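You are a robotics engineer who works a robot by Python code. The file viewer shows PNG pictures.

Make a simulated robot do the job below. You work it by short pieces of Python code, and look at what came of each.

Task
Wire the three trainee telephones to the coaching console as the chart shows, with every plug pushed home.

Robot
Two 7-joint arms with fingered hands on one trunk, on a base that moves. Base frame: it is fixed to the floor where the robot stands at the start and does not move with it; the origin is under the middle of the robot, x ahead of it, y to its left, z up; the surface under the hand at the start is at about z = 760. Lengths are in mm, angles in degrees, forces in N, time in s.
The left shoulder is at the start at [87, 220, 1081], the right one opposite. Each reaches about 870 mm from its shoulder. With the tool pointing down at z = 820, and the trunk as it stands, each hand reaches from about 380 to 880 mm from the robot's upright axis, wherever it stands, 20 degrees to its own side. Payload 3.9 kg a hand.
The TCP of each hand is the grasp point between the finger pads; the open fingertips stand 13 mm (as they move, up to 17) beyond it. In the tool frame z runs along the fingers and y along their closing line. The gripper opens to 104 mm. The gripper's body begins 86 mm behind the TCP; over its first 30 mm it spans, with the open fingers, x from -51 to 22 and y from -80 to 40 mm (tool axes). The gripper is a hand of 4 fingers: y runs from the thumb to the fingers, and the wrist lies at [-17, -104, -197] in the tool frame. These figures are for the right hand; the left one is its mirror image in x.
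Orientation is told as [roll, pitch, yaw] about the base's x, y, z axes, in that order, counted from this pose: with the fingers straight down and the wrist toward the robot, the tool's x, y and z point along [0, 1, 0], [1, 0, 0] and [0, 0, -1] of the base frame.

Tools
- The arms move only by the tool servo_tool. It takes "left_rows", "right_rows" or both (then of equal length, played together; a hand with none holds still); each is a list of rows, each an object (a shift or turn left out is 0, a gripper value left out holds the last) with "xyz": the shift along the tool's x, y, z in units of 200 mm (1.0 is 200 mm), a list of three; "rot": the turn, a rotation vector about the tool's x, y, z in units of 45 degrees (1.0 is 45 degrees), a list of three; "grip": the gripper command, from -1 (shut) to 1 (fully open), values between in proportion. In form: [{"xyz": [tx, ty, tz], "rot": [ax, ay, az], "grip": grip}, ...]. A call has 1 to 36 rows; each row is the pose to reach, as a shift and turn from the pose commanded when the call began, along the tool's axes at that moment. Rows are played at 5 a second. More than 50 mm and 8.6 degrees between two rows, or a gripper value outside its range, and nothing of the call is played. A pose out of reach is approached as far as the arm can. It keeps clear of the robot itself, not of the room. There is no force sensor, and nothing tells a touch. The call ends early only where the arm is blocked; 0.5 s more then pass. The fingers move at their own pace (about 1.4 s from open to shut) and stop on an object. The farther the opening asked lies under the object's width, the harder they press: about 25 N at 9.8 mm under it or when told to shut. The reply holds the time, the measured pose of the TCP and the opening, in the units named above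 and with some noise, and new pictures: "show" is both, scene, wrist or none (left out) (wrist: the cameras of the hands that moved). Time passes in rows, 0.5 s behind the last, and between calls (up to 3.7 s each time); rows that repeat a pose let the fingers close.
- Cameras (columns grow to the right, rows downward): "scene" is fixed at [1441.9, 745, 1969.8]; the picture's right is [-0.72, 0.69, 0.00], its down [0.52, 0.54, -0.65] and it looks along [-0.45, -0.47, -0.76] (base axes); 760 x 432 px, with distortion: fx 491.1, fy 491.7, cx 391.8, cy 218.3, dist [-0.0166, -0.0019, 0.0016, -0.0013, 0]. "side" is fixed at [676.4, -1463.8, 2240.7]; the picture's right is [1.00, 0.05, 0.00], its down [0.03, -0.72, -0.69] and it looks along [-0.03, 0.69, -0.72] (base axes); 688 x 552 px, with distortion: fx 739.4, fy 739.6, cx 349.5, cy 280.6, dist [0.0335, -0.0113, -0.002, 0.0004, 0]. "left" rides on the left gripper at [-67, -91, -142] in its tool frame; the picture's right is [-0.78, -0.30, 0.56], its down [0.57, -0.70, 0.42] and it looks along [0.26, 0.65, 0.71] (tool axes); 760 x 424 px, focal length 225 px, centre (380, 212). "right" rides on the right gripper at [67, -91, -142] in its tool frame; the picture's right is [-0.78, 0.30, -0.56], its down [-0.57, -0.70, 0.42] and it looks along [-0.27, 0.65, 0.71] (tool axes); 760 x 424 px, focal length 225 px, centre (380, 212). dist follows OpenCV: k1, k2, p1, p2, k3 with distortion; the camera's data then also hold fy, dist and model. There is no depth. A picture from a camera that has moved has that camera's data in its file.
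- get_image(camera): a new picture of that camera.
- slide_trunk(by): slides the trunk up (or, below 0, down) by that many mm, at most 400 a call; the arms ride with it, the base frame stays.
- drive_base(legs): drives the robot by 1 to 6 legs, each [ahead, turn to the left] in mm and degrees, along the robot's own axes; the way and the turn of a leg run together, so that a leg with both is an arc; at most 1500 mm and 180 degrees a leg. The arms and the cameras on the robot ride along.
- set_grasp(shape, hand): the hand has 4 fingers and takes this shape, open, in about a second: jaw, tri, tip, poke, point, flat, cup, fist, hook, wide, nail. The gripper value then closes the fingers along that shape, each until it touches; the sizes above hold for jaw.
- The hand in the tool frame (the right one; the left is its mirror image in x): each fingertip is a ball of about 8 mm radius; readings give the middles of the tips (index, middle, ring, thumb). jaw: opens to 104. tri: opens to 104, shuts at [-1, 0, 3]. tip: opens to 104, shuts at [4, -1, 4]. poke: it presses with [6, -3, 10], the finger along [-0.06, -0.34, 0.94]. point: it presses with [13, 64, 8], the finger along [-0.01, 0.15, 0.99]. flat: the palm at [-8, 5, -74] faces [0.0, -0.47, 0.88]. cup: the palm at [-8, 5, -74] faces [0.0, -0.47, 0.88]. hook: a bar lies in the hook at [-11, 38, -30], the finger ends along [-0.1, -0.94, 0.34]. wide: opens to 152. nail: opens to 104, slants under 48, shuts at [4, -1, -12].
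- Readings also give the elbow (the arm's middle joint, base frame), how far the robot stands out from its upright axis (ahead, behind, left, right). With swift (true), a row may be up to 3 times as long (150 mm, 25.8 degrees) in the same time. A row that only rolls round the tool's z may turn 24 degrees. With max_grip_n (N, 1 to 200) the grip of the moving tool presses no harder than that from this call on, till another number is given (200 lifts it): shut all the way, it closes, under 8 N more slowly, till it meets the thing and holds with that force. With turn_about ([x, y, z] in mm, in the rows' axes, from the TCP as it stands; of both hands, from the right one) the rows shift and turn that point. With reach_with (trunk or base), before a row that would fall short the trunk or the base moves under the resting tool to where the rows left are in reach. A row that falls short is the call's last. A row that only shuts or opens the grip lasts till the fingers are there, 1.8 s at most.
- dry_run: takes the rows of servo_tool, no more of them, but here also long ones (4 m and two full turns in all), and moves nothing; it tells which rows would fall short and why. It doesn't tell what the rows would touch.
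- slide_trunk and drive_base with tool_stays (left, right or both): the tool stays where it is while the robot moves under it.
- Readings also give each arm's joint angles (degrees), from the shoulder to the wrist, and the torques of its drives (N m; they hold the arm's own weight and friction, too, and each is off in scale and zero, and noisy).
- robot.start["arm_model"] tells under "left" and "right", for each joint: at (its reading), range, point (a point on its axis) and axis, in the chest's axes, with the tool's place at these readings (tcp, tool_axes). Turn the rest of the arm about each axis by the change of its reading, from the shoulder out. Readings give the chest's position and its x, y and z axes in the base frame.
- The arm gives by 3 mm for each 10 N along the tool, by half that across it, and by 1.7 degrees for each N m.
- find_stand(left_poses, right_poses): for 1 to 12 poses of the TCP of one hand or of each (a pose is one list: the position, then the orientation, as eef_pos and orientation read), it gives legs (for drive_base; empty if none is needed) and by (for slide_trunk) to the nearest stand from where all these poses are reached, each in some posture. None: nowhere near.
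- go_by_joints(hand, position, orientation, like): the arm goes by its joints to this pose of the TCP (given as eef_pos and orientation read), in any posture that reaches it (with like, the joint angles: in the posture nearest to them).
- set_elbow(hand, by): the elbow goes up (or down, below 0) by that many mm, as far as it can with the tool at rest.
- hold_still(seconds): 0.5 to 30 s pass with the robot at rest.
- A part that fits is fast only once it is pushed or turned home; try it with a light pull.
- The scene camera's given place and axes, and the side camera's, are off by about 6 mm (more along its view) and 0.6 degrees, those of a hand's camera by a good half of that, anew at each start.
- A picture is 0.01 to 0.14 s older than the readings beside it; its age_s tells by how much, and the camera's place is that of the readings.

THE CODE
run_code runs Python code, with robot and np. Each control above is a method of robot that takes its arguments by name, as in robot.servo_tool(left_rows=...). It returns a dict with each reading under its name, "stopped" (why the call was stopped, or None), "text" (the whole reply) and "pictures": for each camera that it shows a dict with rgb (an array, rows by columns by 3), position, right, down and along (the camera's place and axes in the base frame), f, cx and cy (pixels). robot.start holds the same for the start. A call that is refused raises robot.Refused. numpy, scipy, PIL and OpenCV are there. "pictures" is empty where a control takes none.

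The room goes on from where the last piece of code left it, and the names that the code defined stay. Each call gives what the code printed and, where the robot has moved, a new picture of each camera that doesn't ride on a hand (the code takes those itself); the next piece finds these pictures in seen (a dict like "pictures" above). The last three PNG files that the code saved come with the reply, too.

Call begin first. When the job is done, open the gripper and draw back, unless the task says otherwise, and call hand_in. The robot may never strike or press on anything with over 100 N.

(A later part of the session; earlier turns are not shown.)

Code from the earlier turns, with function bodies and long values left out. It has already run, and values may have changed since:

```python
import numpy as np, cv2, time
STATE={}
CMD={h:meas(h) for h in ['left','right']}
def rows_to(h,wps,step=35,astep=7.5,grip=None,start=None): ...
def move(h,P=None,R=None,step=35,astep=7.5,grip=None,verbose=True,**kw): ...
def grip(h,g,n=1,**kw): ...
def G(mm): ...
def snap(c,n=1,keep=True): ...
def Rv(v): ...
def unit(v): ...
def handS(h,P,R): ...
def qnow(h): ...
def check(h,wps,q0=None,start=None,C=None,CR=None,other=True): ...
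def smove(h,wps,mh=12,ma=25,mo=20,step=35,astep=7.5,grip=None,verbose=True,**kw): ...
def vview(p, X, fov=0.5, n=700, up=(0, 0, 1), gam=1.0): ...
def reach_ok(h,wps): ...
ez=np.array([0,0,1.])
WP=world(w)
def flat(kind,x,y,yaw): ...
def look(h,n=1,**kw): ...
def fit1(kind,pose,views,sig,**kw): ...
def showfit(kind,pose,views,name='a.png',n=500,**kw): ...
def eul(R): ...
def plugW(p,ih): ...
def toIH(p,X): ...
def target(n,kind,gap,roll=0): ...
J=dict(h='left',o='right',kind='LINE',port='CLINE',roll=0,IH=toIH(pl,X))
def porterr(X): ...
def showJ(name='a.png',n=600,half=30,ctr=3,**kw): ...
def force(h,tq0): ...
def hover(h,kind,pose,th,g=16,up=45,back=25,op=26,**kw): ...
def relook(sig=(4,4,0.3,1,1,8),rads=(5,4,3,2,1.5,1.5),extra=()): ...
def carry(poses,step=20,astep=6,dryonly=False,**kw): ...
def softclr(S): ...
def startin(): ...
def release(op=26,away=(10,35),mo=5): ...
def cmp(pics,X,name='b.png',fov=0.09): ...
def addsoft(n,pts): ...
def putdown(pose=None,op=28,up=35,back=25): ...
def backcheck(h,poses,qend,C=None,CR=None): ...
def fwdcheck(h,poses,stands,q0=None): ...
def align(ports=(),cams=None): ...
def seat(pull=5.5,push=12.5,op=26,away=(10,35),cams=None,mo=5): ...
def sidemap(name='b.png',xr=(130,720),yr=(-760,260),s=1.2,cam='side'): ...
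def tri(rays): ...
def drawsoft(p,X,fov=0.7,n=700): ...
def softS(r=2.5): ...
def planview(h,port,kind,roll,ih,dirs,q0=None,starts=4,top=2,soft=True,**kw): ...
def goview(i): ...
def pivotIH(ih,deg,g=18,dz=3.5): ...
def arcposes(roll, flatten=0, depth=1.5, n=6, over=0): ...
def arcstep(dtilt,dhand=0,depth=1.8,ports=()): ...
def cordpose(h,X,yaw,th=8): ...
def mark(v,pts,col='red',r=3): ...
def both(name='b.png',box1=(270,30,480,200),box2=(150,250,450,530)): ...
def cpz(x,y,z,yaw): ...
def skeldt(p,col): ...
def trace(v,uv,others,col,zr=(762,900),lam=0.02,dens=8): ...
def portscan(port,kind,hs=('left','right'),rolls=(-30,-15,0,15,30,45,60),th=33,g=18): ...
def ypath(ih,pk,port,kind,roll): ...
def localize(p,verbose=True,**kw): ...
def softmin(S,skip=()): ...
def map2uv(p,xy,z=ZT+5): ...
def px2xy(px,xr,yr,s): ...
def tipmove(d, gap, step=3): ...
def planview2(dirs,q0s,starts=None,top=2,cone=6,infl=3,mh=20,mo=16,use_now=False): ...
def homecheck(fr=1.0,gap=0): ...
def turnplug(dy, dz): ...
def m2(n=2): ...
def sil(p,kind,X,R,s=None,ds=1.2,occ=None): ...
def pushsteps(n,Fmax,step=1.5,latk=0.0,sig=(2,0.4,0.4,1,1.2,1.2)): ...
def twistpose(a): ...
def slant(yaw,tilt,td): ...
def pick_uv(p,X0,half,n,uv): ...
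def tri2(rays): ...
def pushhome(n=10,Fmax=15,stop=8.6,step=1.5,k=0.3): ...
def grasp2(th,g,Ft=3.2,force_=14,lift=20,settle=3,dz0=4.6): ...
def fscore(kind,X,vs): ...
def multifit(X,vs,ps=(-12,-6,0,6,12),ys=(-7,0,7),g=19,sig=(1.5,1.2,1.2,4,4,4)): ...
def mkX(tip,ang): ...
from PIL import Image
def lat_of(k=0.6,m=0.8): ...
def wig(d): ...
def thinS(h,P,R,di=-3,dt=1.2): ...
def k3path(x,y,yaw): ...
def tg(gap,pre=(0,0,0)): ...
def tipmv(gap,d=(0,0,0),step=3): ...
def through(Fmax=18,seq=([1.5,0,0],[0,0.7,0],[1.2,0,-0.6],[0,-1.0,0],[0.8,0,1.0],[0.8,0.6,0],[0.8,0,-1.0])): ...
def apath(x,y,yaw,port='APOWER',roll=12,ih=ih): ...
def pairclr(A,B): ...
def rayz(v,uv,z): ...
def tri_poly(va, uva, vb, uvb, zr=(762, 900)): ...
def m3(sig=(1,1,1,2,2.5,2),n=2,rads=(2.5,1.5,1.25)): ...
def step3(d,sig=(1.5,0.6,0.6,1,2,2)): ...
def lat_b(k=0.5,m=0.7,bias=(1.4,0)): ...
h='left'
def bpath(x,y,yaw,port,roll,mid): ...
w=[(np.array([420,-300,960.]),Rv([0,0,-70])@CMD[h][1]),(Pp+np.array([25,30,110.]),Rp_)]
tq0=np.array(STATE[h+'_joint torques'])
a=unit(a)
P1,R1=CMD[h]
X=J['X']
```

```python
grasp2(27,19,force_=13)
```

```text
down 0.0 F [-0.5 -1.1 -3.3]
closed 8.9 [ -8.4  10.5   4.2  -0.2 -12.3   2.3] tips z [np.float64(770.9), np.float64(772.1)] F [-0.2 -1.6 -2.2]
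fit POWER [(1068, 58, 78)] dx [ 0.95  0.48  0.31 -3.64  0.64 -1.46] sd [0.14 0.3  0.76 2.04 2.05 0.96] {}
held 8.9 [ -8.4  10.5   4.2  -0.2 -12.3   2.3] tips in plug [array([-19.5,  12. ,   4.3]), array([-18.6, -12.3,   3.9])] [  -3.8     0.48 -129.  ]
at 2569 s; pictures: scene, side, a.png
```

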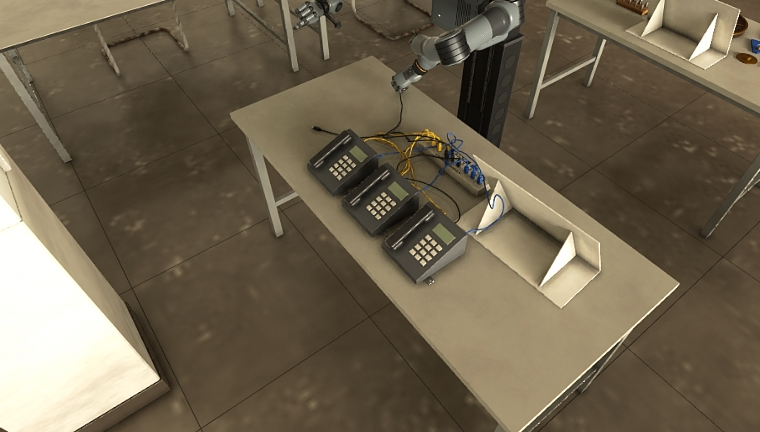

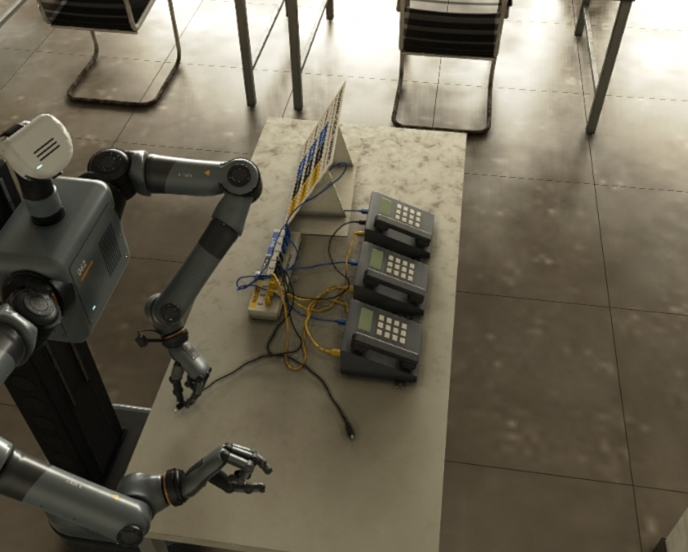

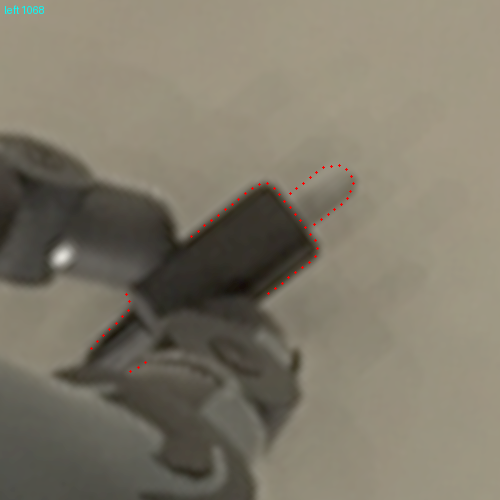

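```python
J.update(port='BPOWER',roll=6)
ps=[(np.array([250,-470,860.]),Rv([0,0,-125])),(np.array([390,-470,990.]),Rv([0,0,-88]))]
carry(ps,dryonly=True); carry(ps,step=18)
ps_=snap('side',3); pc_=snap('scene',3)
v1=vview(ps_,[450,-200,850],fov=0.13,n=750,gam=0.7); v2=vview(pc_,[450,-200,850],fov=0.16,n=750,gam=0.7)
Image.fromarray(np.hstack([v1['rgb'],v2['rgb']])).save('a.png')
pl=look('left',2); Image.fromarray(pl['rgb']).save('b.png')
```

```text
{'hand': (39.7, 0, 'table'), 'arm': (196.0, 9, 'table'), 'marg': 8, 'ikerr': np.float64(0.0), 'other': 261, 'self': 58, 'q': array([ 103.,   46.,  -85.,  123., -118.,   80.,  -35.])} True
left at [388.9, -447.2, 996.9] [-28.1, 4.4, 23.3] err [ 0.92 -1.5   2.04] [-0.08 -0.11 -0.28] q [103.3, 46.0, -84.7, 123.0, -117.7, 80.2, -35.2] gap 9.0
   clr (39.7, 0, 'table') (196.0, 9, 'table') now arm (332.1, 3, 'chart')
loc 1071 left no features
at 2573 s; pictures: scene, side, a.png, b.png
```

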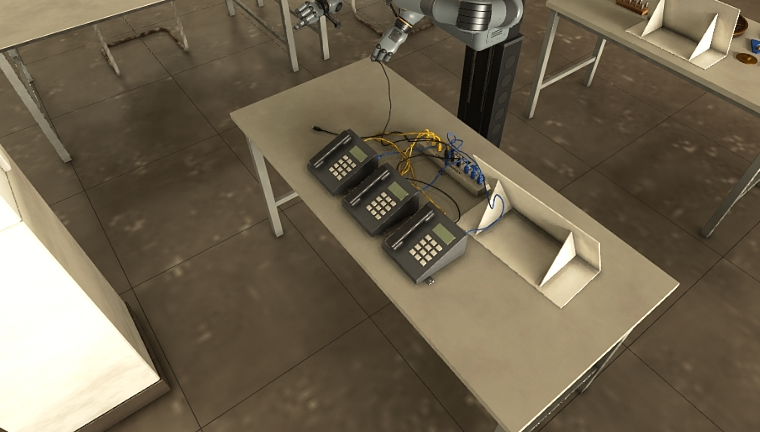

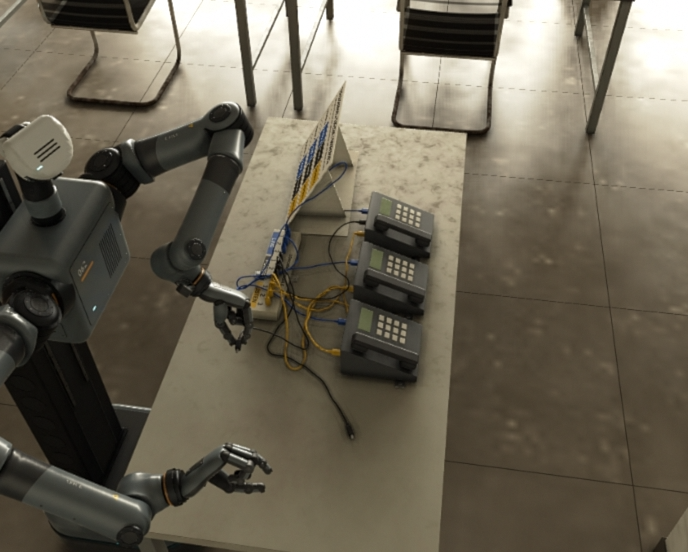

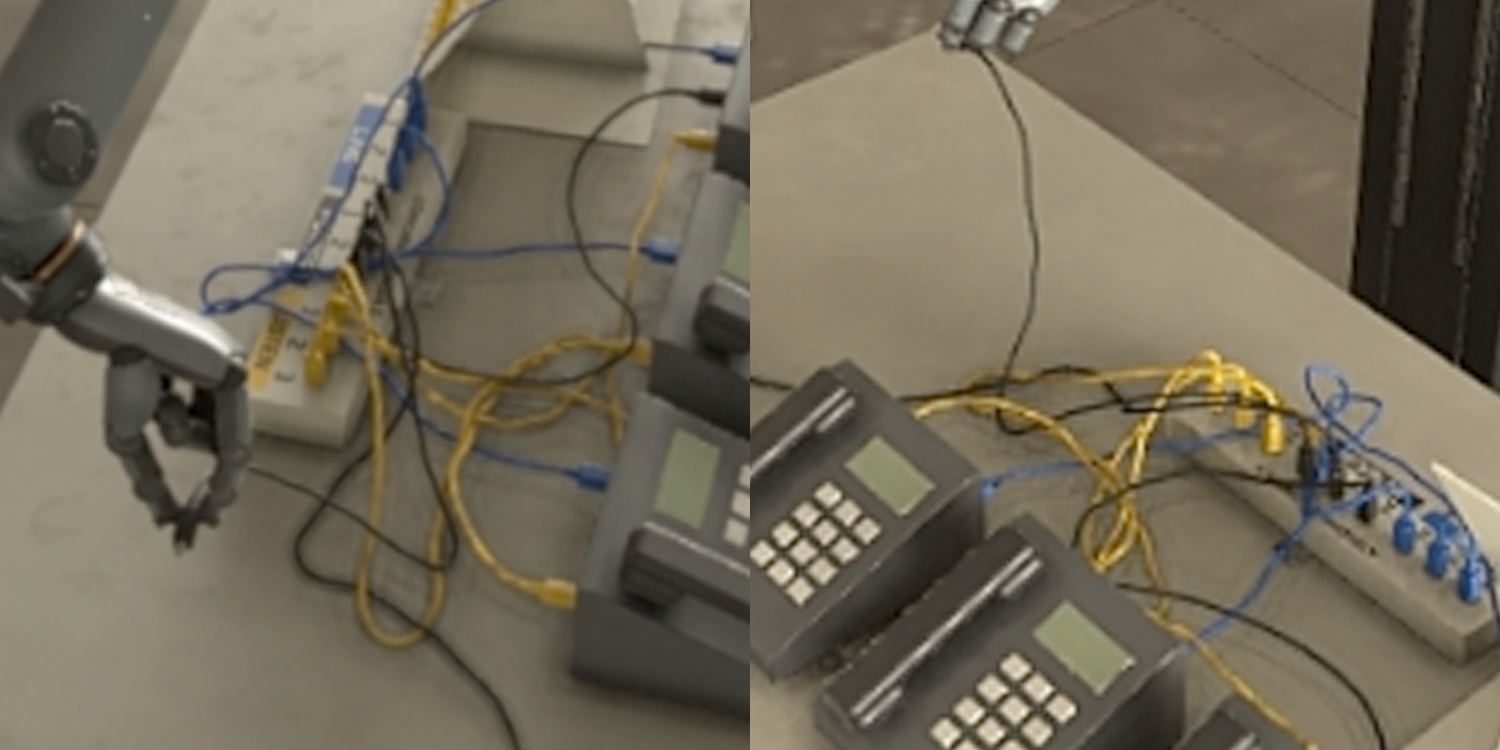

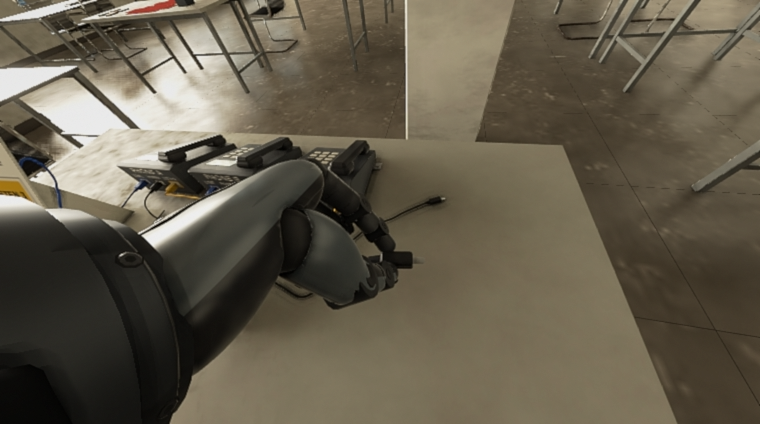

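```python
Xa,Ra=target('BPOWER','POWER',8,6)
ps=[(np.array([500,-330,1000.]),Rv([0,0,-50])),(Xa+np.array([-35,-90,150.]),Rv([0,0,-20])@Rv([6,0,0])),(Xa+np.array([-8,0,80.]),Ra),(Xa+ez*45,Ra)]
carry(ps,dryonly=True); carry(ps,step=14,mh=10)
sidemap('b.png',(300,760),(-600,200),1.6)
```

```text
{'hand': (27.2, 8, 'phB'), 'arm': (146.3, 9, 'bLISTEN3'), 'marg': 19, 'ikerr': np.float64(0.0), 'other': 282, 'self': 134, 'q': array([  82.,   62., -101.,   86., -122.,   88.,   -9.])} True
left at [593.1, -48.7, 848.8] [-30.2, -1.1, 105.4] err [ 0.25 -0.95  0.62] [-0.01 -0.01 -0.05] q [81.9, 61.5, -100.7, 86.2, -121.9, 88.5, -9.1] gap 9.0
   clr (27.2, 8, 'phB') (146.3, 9, 'bLISTEN3') now arm (146.6, 9, 'bLISTEN3')
at 2582 s; pictures: scene, side, b.png
```

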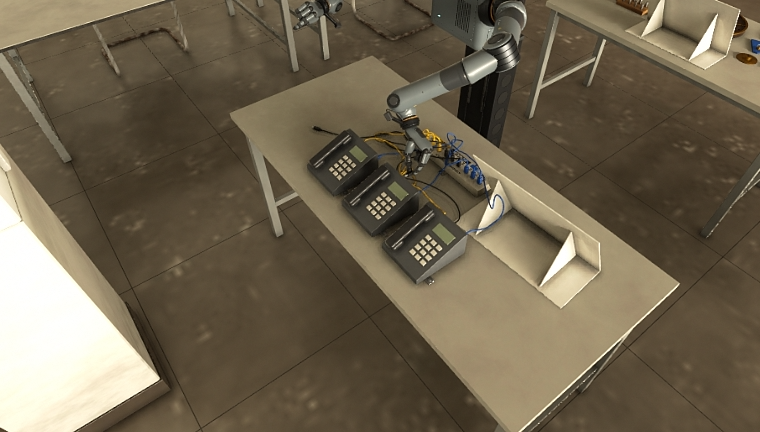

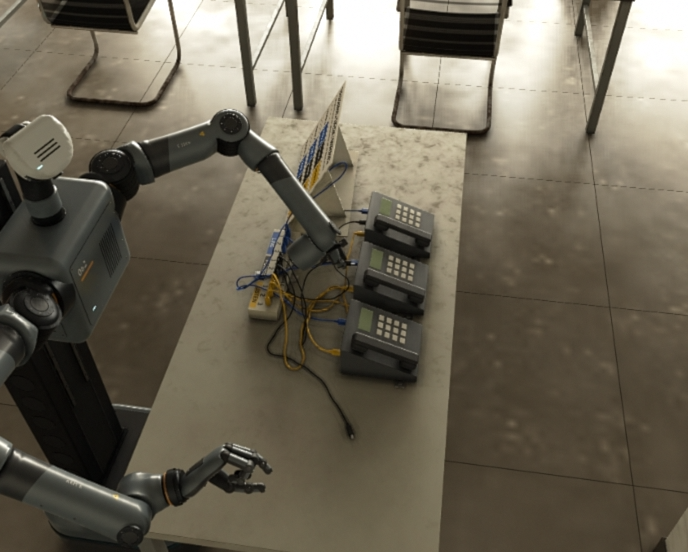

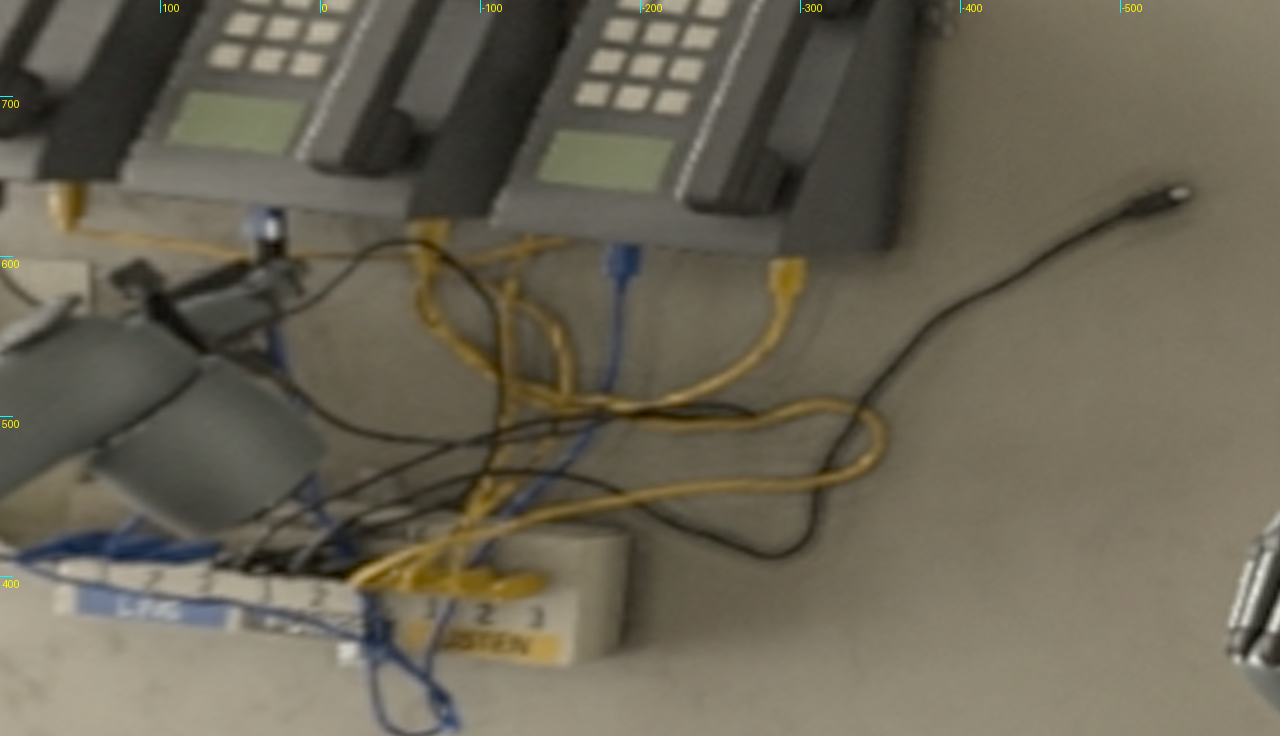

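```python
addsoft('K1',[(416,-27,830),(420,-40,868),(455,-100,870),(490,-180,845),(502,-260,810),(502,-275,785),(502,-240,778),(492,-150,800),(488,-90,815),(520,-55,820),(570,-50,805)])
p=look(h,2); X=fit1('POWER',plugW(p,J['IH']),[p],(2,1.5,1.5,3,5,6),rads=(4,3,2,1.5,1.25)); print([a.round(1) for a in porterr(X)])
J['X']=X; J['IH']=toIH(p,X); J['vs']=[p]
showfit('POWER',X,[p],'a.png',n=700,half=70,extra=[WP['BPOWER']],gam=0.6)
VW=planview2([(-105,20),(-115,18),(-100,25)],[qnow('right'),np.array([71,-9,-85,40,-82,-32,123.]),np.array([60,30,-85,80,-80,-30,110.])])
```

```text
loc 1072 left {'tB': 2, 'kB': 12} out 2 med 0.12 d [ 0.1  -0.09 -0.72  0.02  0.    0.07]
fit POWER [(1072, 54, 79)] dx [ 0.87 -0.42  0.4  -3.14 -7.71 -1.37] sd [0.17 0.47 1.05 2.49 2.23 1.14] {}
[array([-6.5,  3.2, 48.1]), array([-3.1, -7.8, -1.4])]
  0 (-105, 20) cost 5.37 pen 0.0 L 356 yaw -103 el 13 sep 44 [ 667. -280.  987.] [80, 26, -103, 50, -111, -56, 155] (45.0, 'phC') (90, 'Y3', 36)
  1 (-105, 20) cost 5.65 pen 0.0 L 358 yaw -89 el 17 sep 39 [ 772. -268.  960.] [79, -3, -122, 15, -63, -28, 50] (25.9, 'hsC') (83, 'Y3', 35)
  2 (-115, 18) cost 5.27 pen 0.0 L 333 yaw -109 el 20 sep 39 [ 678. -256.  984.] [85, 26, -105, 57, -94, -42, 152] (73.7, 'phC') (100, 'Y3', 37)
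  3 (-115, 18) cost 5.55 pen 0.1 L 353 yaw -102 el 12 sep 45 [ 670. -278.  979.] [83, 22, -113, 44, -103, -62, 160] (39.4, 'phC') (85, 'Y3', 36)
  4 (-100, 25) cost 5.56 pen 0.0 L 382 yaw -92 el 26 sep 31 [ 783. -296.  936.] [93, -1, -118, 24, -110, 12, 102] (26.1, 'hsC') (152, 'Y3', 34)
  5 (-100, 25) cost 5.57 pen 0.0 L 357 yaw -90 el 21 sep 36 [ 759. -255.  977.] [83, 4, -115, 30, -60, -29, 40] (42.7, 'hsC') (104, 'Y3', 35)
at 2582 s; pictures: scene, side, a.png
```

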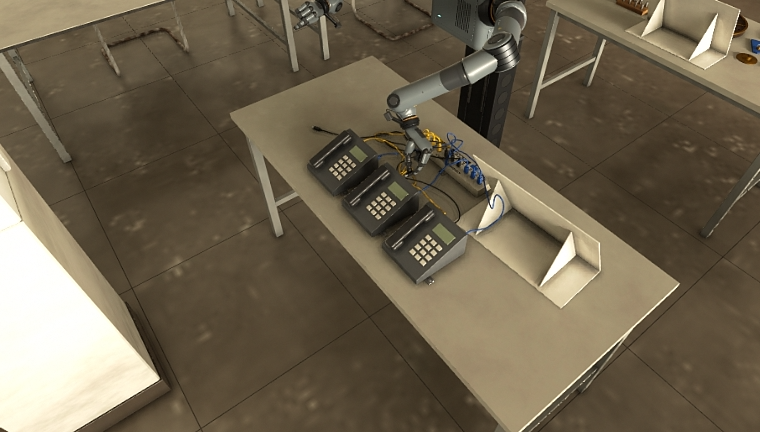

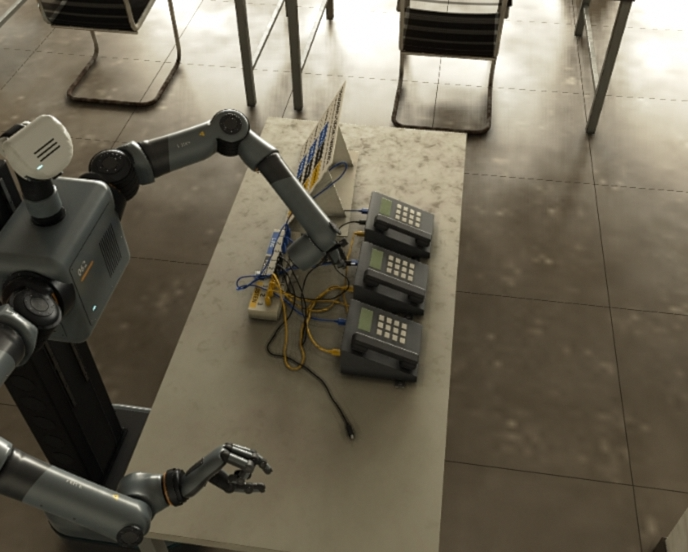

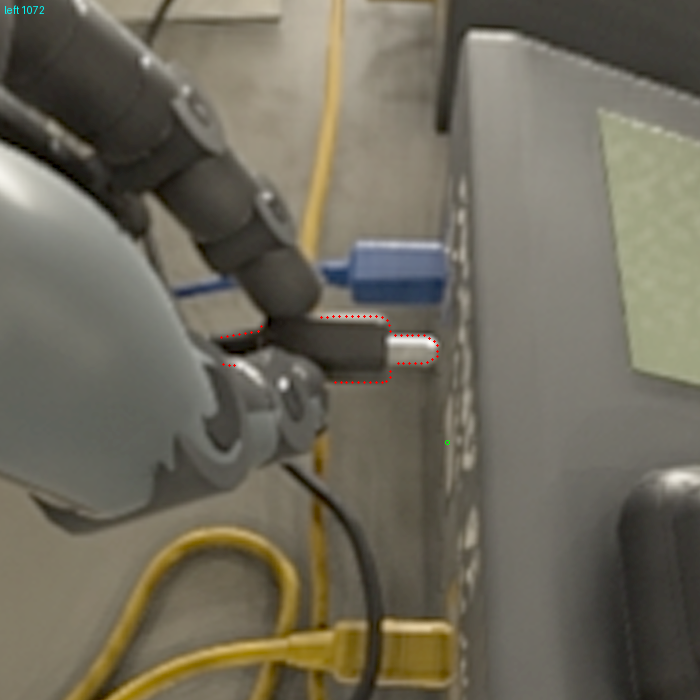

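```python
P2,R2,q2=VW[2]; w=[(P2+np.array([-30,-200,70.]),R2),(P2,R2)]
c=check('right',w); print(c,reach_ok('right',w),min(softmin(handS('right',*x))[0] for x in rows_to('right',w,20,5)))
smove('right',w)
m3(sig=(2,2,2,3,4,4),n=3,rads=(3,2,1.5,1.25))
showJ(half=55,ctr=0)
```

```text
{'hand': (73.7, 36, 'phC'), 'arm': (141.9, 9, 'hsC'), 'marg': 2, 'ikerr': np.float64(0.2), 'other': 48, 'self': 212, 'q': array([  78.,   27.,  -92.,   57., -108.,  -35.,  154.])} True 100
right at [680.2, -255.9, 983.5] [-70.3, -40.8, 100.8] err [ 1.75 -0.22 -1.  ] [ 0.16  0.05 -0.07] q [73.3, 26.8, -83.5, 57.3, -117.5, -31.7, 156.4] gap 15.1
   clr (73.7, 36, 'phC') (141.9, 9, 'hsC') now arm (140.3, 9, 'hsC')
   TIP [-7.2  4.2 46.2] ANG [-3.6 -2.1  1.5] thumb [-0.2, -12.3, 2.3]
at 2587 s; pictures: scene, side, a.png
```

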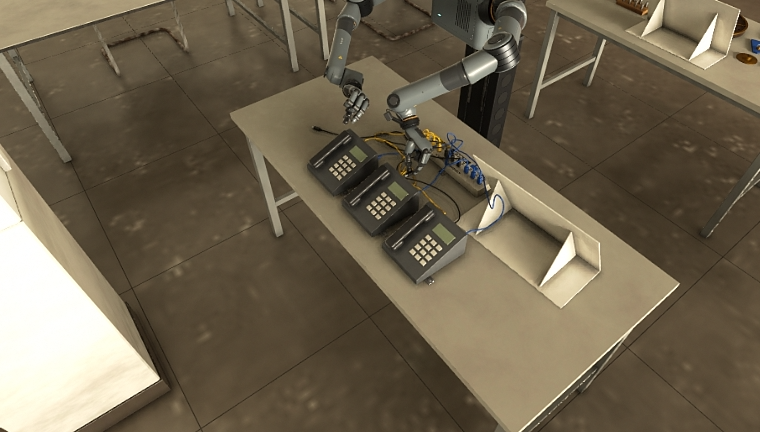

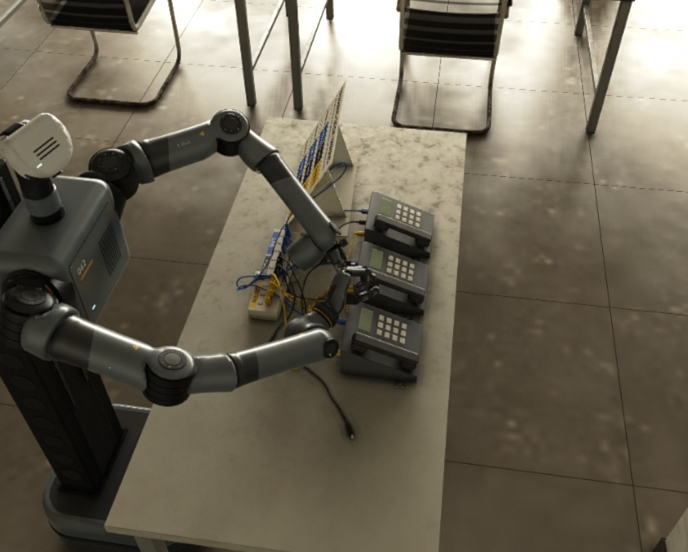

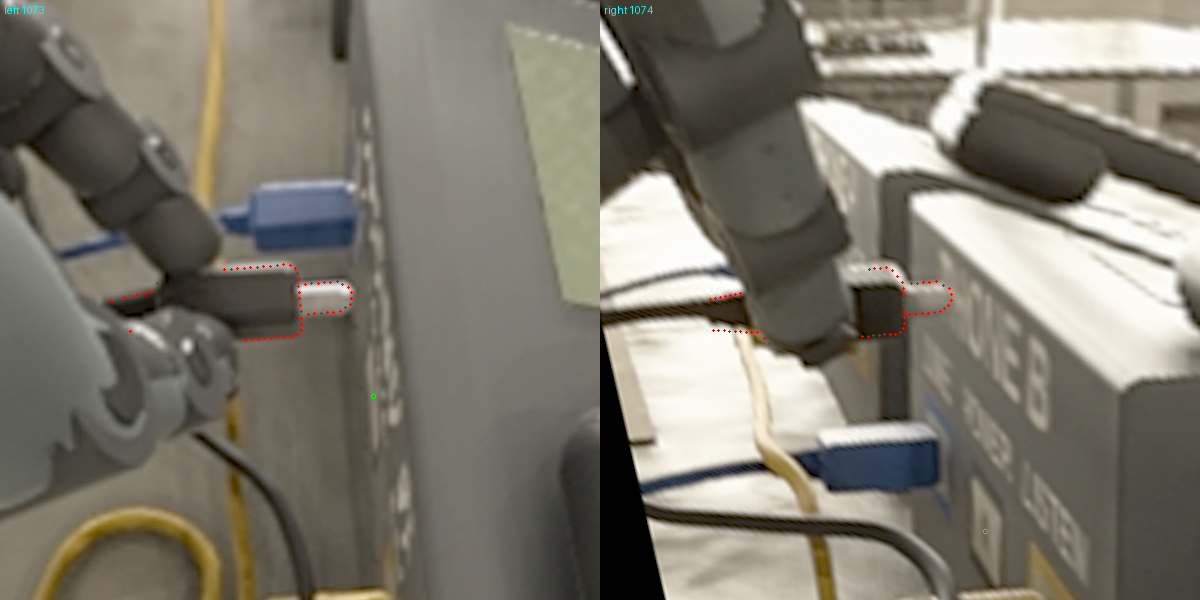

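```python
tq0=np.array(STATE[h+'_joint torques'])
tipmv(4.5,(0,0,14),step=5); m3(); print(force(h,tq0).round(1))
tipmv(4,(0,0,0),step=3); m3(sig=(1.5,1.5,1.5,2,4,3)); print(force(h,tq0).round(1))
showJ(half=45,ctr=-5)
```

```text
clr (20.0, 10, 'pBLISTEN') other 52
   TIP [-4.9  0.6 12.6] ANG [-3.2  1.4  2.9] thumb [-0.2, -12.3, 2.3]
[-0.6  0.1  1. ]
   clr (12.9, 10, 'pBLISTEN') other 59
   TIP [-3.7 -0.4  0.7] ANG [-3.   0.7  3.2] thumb [-0.2, -12.3, 2.3]
[-0.2 -0.2  0.8]
at 2591 s; pictures: scene, side, a.png
```

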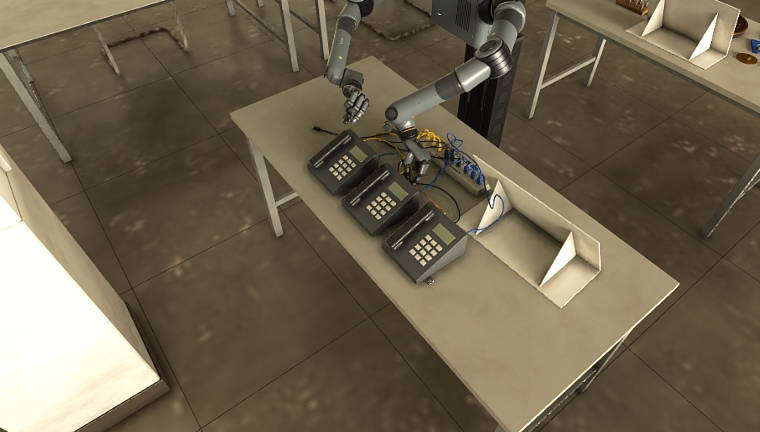

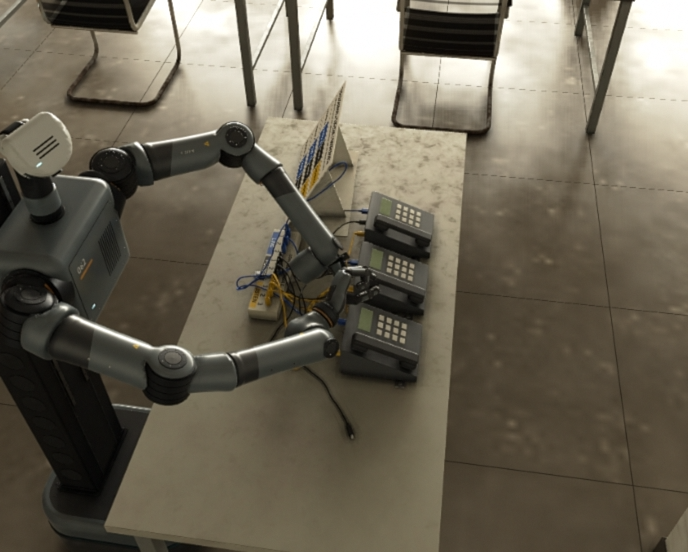

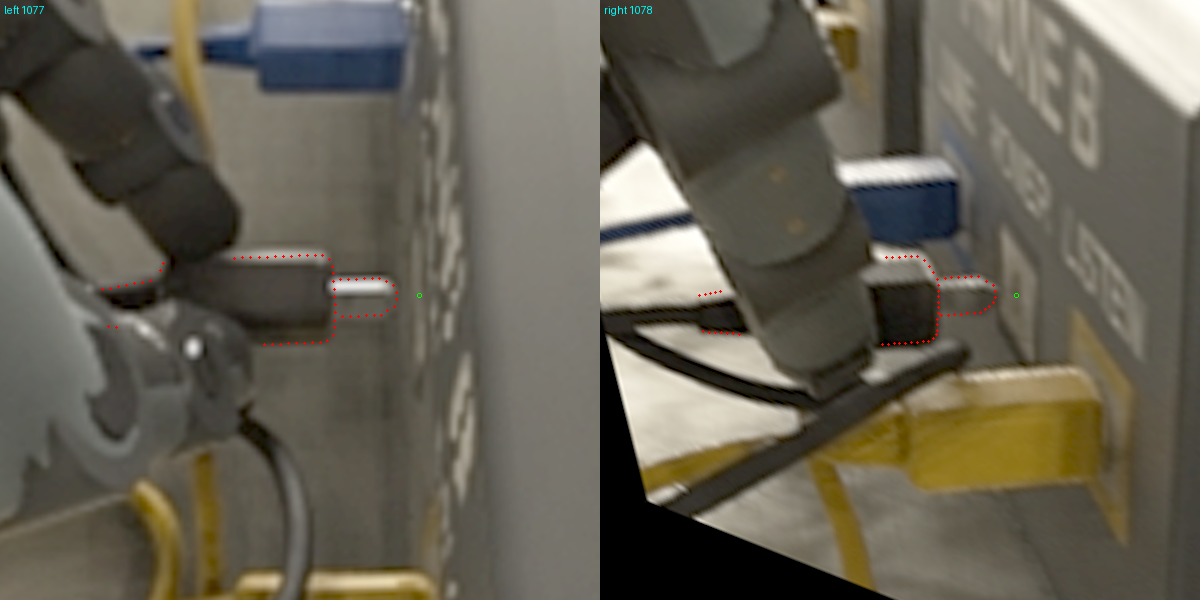

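```python
startin()
tip,ang=porterr(J['X']); step3([2.6,*np.clip(-tip[1:]*0.7,-1,1)],sig=(1.2,1,1,1,2,2))
tip,ang=porterr(J['X']); step3([1.6,*np.clip(-tip[1:]*0.6,-0.6,0.6)],sig=(1.2,1,1,1,2,2))
for k in range(3):
    tip,ang=porterr(J['X'])
    if J['F'][0]>4 and tip[0]<1.3: print('jam'); break
    step3([1.6,*lat_b(0.4,0.5,(0,0))])
showJ(half=30,ctr=-6)
```

```text
TIP [-1.1  0.   0.1] ANG [-2.9  1.1  3.8] thumb [-0.2, -12.3, 2.3]
      adv 2.6 F [-0.1  0.1  0.8] gap 9.0 eef [-35.5  -2.4   5. ]
   TIP [-0.   0.4  0.3] ANG [-2.8  0.9  3.8] thumb [-0.2, -12.3, 2.3]
      adv 4.2 F [0.8 0.3 0.2] gap 9.1 eef [-33.1  -1.8   3.9]
   TIP [0.6 0.5 0.6] ANG [-2.8  0.7  3. ] thumb [1.5, -12.0, 2.4]
      adv 5.8 F [ 1.4 -0.4 -0.2] gap 9.7 eef [-32.6  -1.4   4.1]
   TIP [1.4 0.8 0.1] ANG [-2.5  1.3  1.4] thumb [1.5, -9.4, 2.0]
      adv 7.4 F [ 2.7 -1.6 -1.4] gap 7.9 eef [-31.3  -0.7   3.9]
   TIP [1.8 0.8 0.1] ANG [-2.3  1.9  1.5] thumb [1.5, -9.4, 2.0]
      adv 9.0 F [ 3.9 -1.5 -0.8] gap 8.1 eef [-29.9  -1.1   5.8]
at 2598 s; pictures: scene, side, a.png
```

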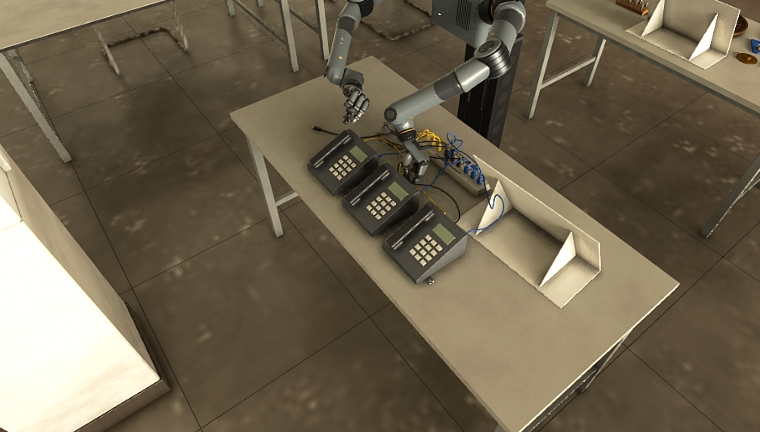

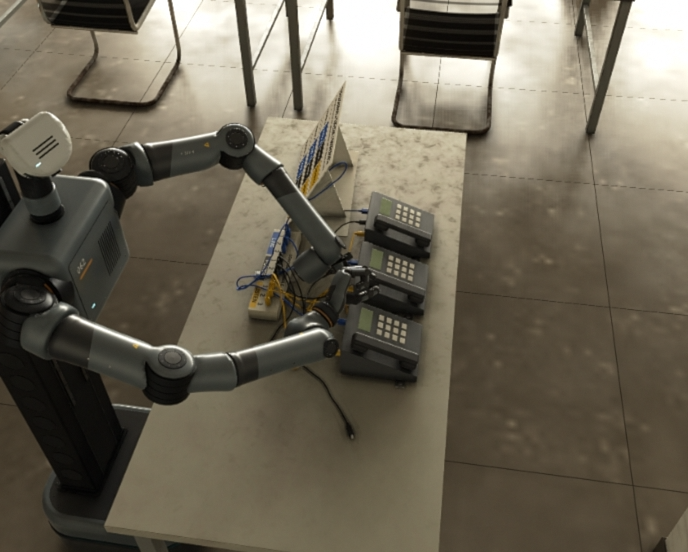

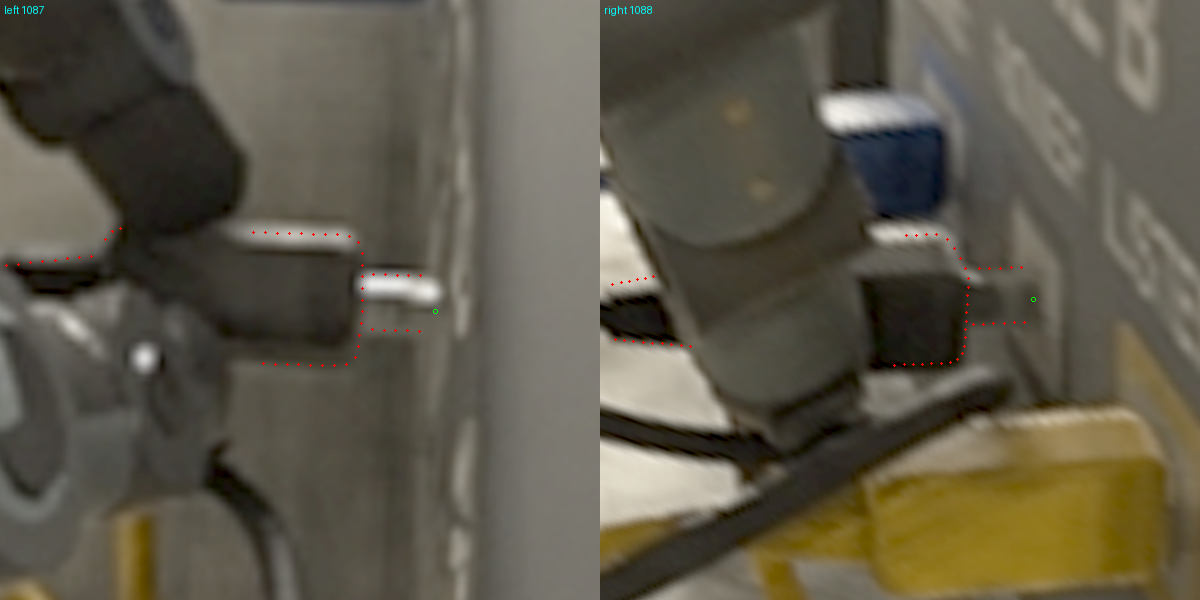

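```python
print(grip('left',-1,2,max_grip_n=18))
for k in range(8):
    Fp=J['F'][0]
    tip,ang=step3([1.7,*lat_b(0.5,0.7,(-0.8,0))],sig=(2,0.4,0.4,1,1.5,1.5))
    if J['F'][0]>14 or tip[0]>8 or np.linalg.norm(ang[1:])>7 or J['F'][0]<Fp-1.5: break
showJ(half=30,ctr=-6)
```

```text
7.0
   TIP [2.2 0.8 0.1] ANG [-2.2  1.5 -1. ] thumb [4.0, -9.1, 1.4]
      adv 10.7 F [ 5.  -1.7 -1.3] gap 6.4 eef [-30.2   1.1   4.8]
   TIP [2.8 0.8 0.1] ANG [-2.2  0.7 -1.9] thumb [4.0, -9.1, 1.4]
      adv 12.4 F [ 5.8 -2.6 -1.1] gap 6.3 eef [-28.9   0.7   4.6]
   TIP [ 3.1  0.9 -0.2] ANG [-2.2  0.8 -2.1] thumb [4.1, -8.0, 2.0]
      adv 14.1 F [ 8.1 -3.1 -1.1] gap 6.0 eef [-27.6  -0.1   5.3]
   TIP [ 3.2  0.9 -0.2] ANG [-2.2  1.  -2.1] thumb [3.5, -7.9, 0.4]
      adv 15.8 F [ 9.4 -3.3 -1.6] gap 5.9 eef [-26.7  -0.1   4.7]
   TIP [ 3.4  1.  -0.3] ANG [-2.4  1.4 -2.9] thumb [5.2, -7.1, 0.7]
      adv 17.5 F [11.4 -3.1 -2.4] gap 6.3 eef [-25.2  -0.2   5.4]
   TIP [3.5 0.7 0.2] ANG [-2.5  1.3 -2.8] thumb [5.2, -7.1, 0.7]
      adv 19.2 F [12.4 -3.4 -2.6] gap 6.2 eef [-24.7  -0.3   4.6]
   TIP [3.7 0.5 0.3] ANG [-2.5  2.  -2.1] thumb [5.2, -7.1, 0.7]
      adv 20.9 F [13.3 -3.5 -2.9] gap 6.1 eef [-24.7  -0.4   5.9]
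   TIP [4.1 0.7 0.1] ANG [-2.6  1.2 -0.9] thumb [5.5, -5.5, 0.6]
      adv 22.6 F [15.3 -4.3 -2.9] gap 5.8 eef [-22.8  -1.6   5. ]
at 2607 s; pictures: scene, side, a.png
```

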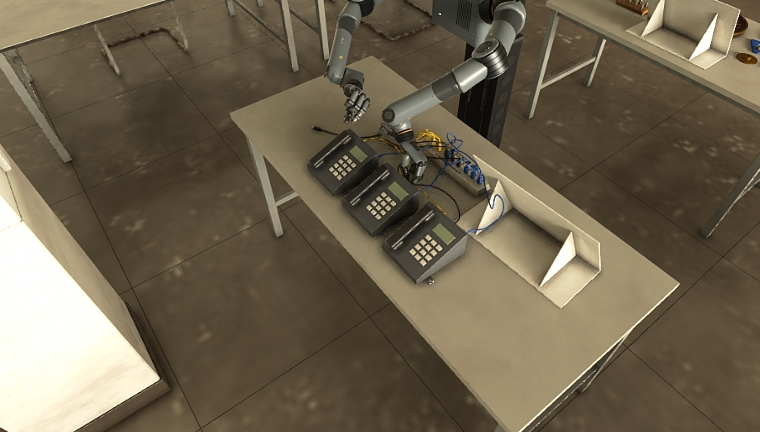

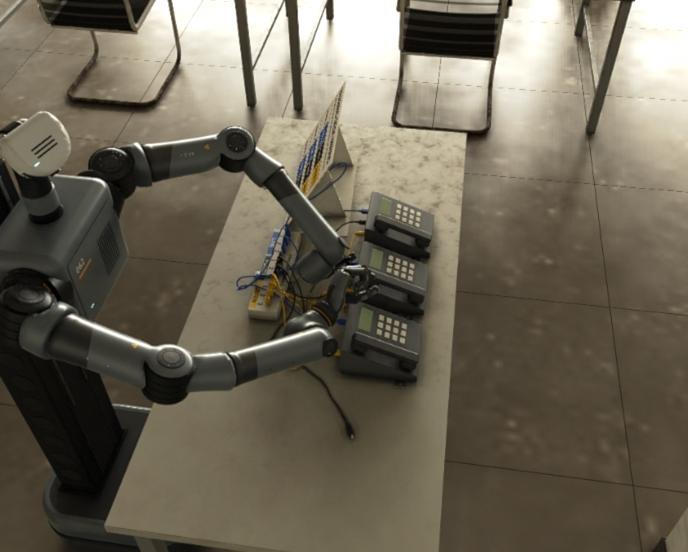

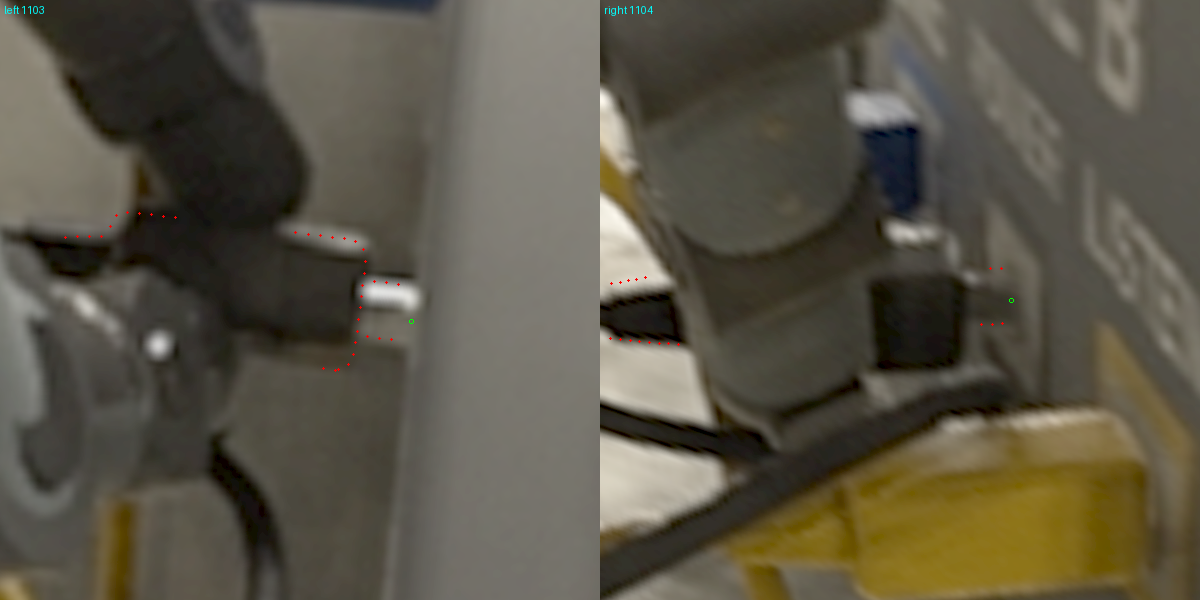

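```python
ok=through(Fmax=19,seq=([1.3,0,0],[1.0,-0.7,0],[0.8,0,0.7],[0.8,0,-1.2]))
m3(sig=(2.5,0.4,0.4,1,1.5,1.5)); showJ(half=30,ctr=-6)
```

```text
[np.float64(1.3), np.float64(0.0), np.float64(0.0)] F [16.6 -4.6 -3.3] eef [-21.6  -2.5   5.9] [5.5, -5.5, 0.6] 5.8
[np.float64(1.0), np.float64(-0.7), np.float64(0.0)] F [17.4 -4.6 -3.9] eef [-21.2  -2.6   5.9] [6.4, -5.9, -0.5] 5.8
[np.float64(0.8), np.float64(0.0), np.float64(0.7)] F [17.  -4.1 -2.7] eef [-21.3  -0.6   5.1] [6.4, -5.9, -0.5] 5.5
[np.float64(0.8), np.float64(0.0), np.float64(-1.2)] F [18.5 -3.4 -4.5] eef [-20.7  -0.9   6.2] [6.6, -5.4, -0.7] 5.5
   TIP [4.1 0.5 0.5] ANG [-2.7  1.5 -1.7] thumb [6.6, -5.4, -0.7]
at 2610 s; pictures: scene, side, a.png
```

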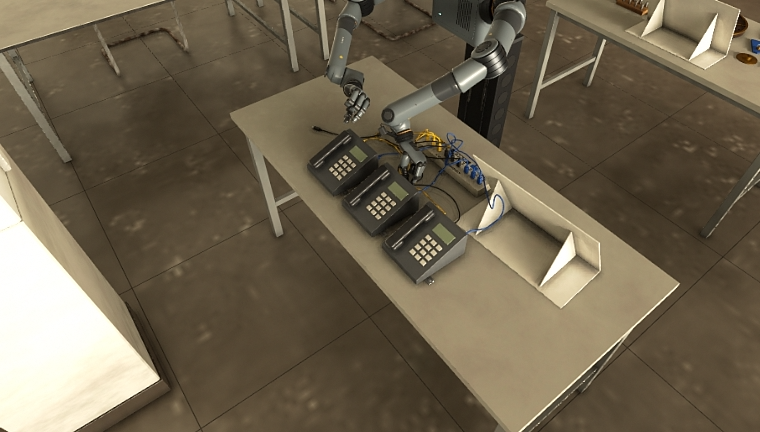

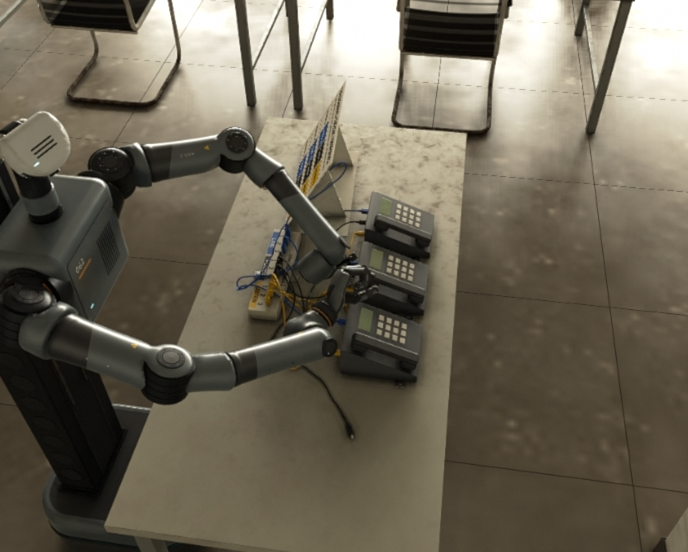

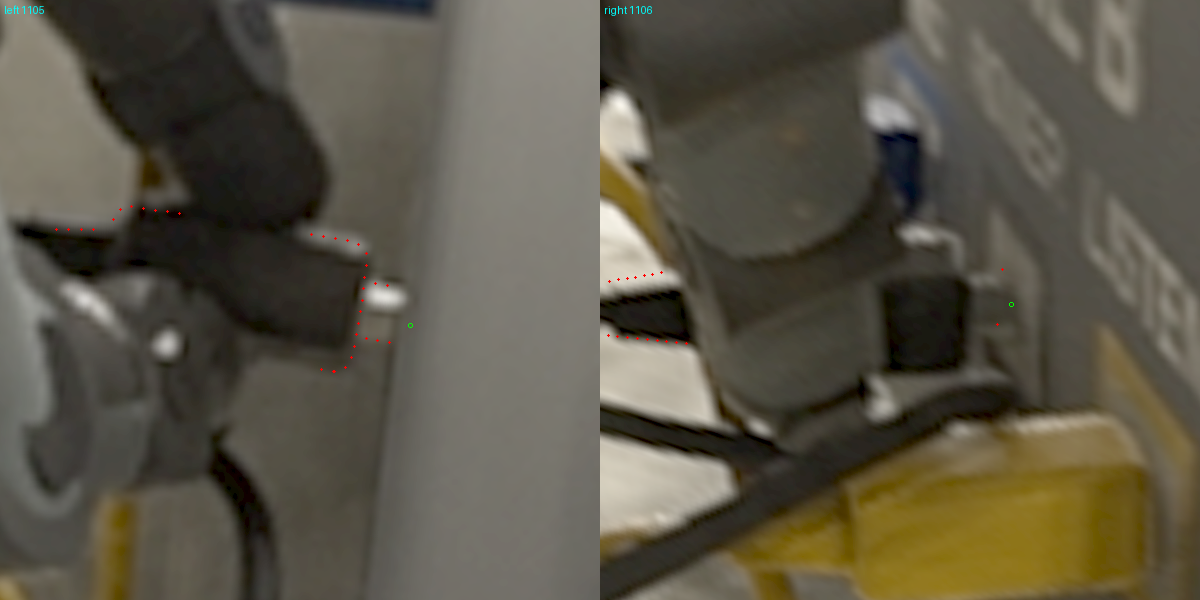

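```python
ok=through(Fmax=18,seq=([0,-1.0,0],[0,-1.0,0.3],[0,-1.0,0],[0,-0.8,0]))
m3(sig=(2.5,0.4,0.4,1,1.5,1.5)); showJ(half=30,ctr=-6)
```

```text
[np.float64(0.0), np.float64(-1.0), np.float64(0.0)] F [18.8 -4.7 -3.7] eef [-20.3  -1.    6.1] [6.6, -5.4, -0.7] 5.5
[np.float64(0.0), np.float64(-1.0), np.float64(0.3)] F [17.6 -5.7 -3.3] eef [-19.6  -2.2   4.9] [6.6, -5.4, -0.7] 5.4
[np.float64(0.0), np.float64(-1.0), np.float64(0.0)] F [12.2 -6.3 -2.9] eef [-17.5  -3.3   5.5] [5.3, -5.3, 0.2] 5.6
snap
   TIP [ 9.8 -1.7  1.2] ANG [-2.7  0.6 -0.8] thumb [5.3, -5.3, 0.2]
at 2612 s; pictures: scene, side, a.png
```

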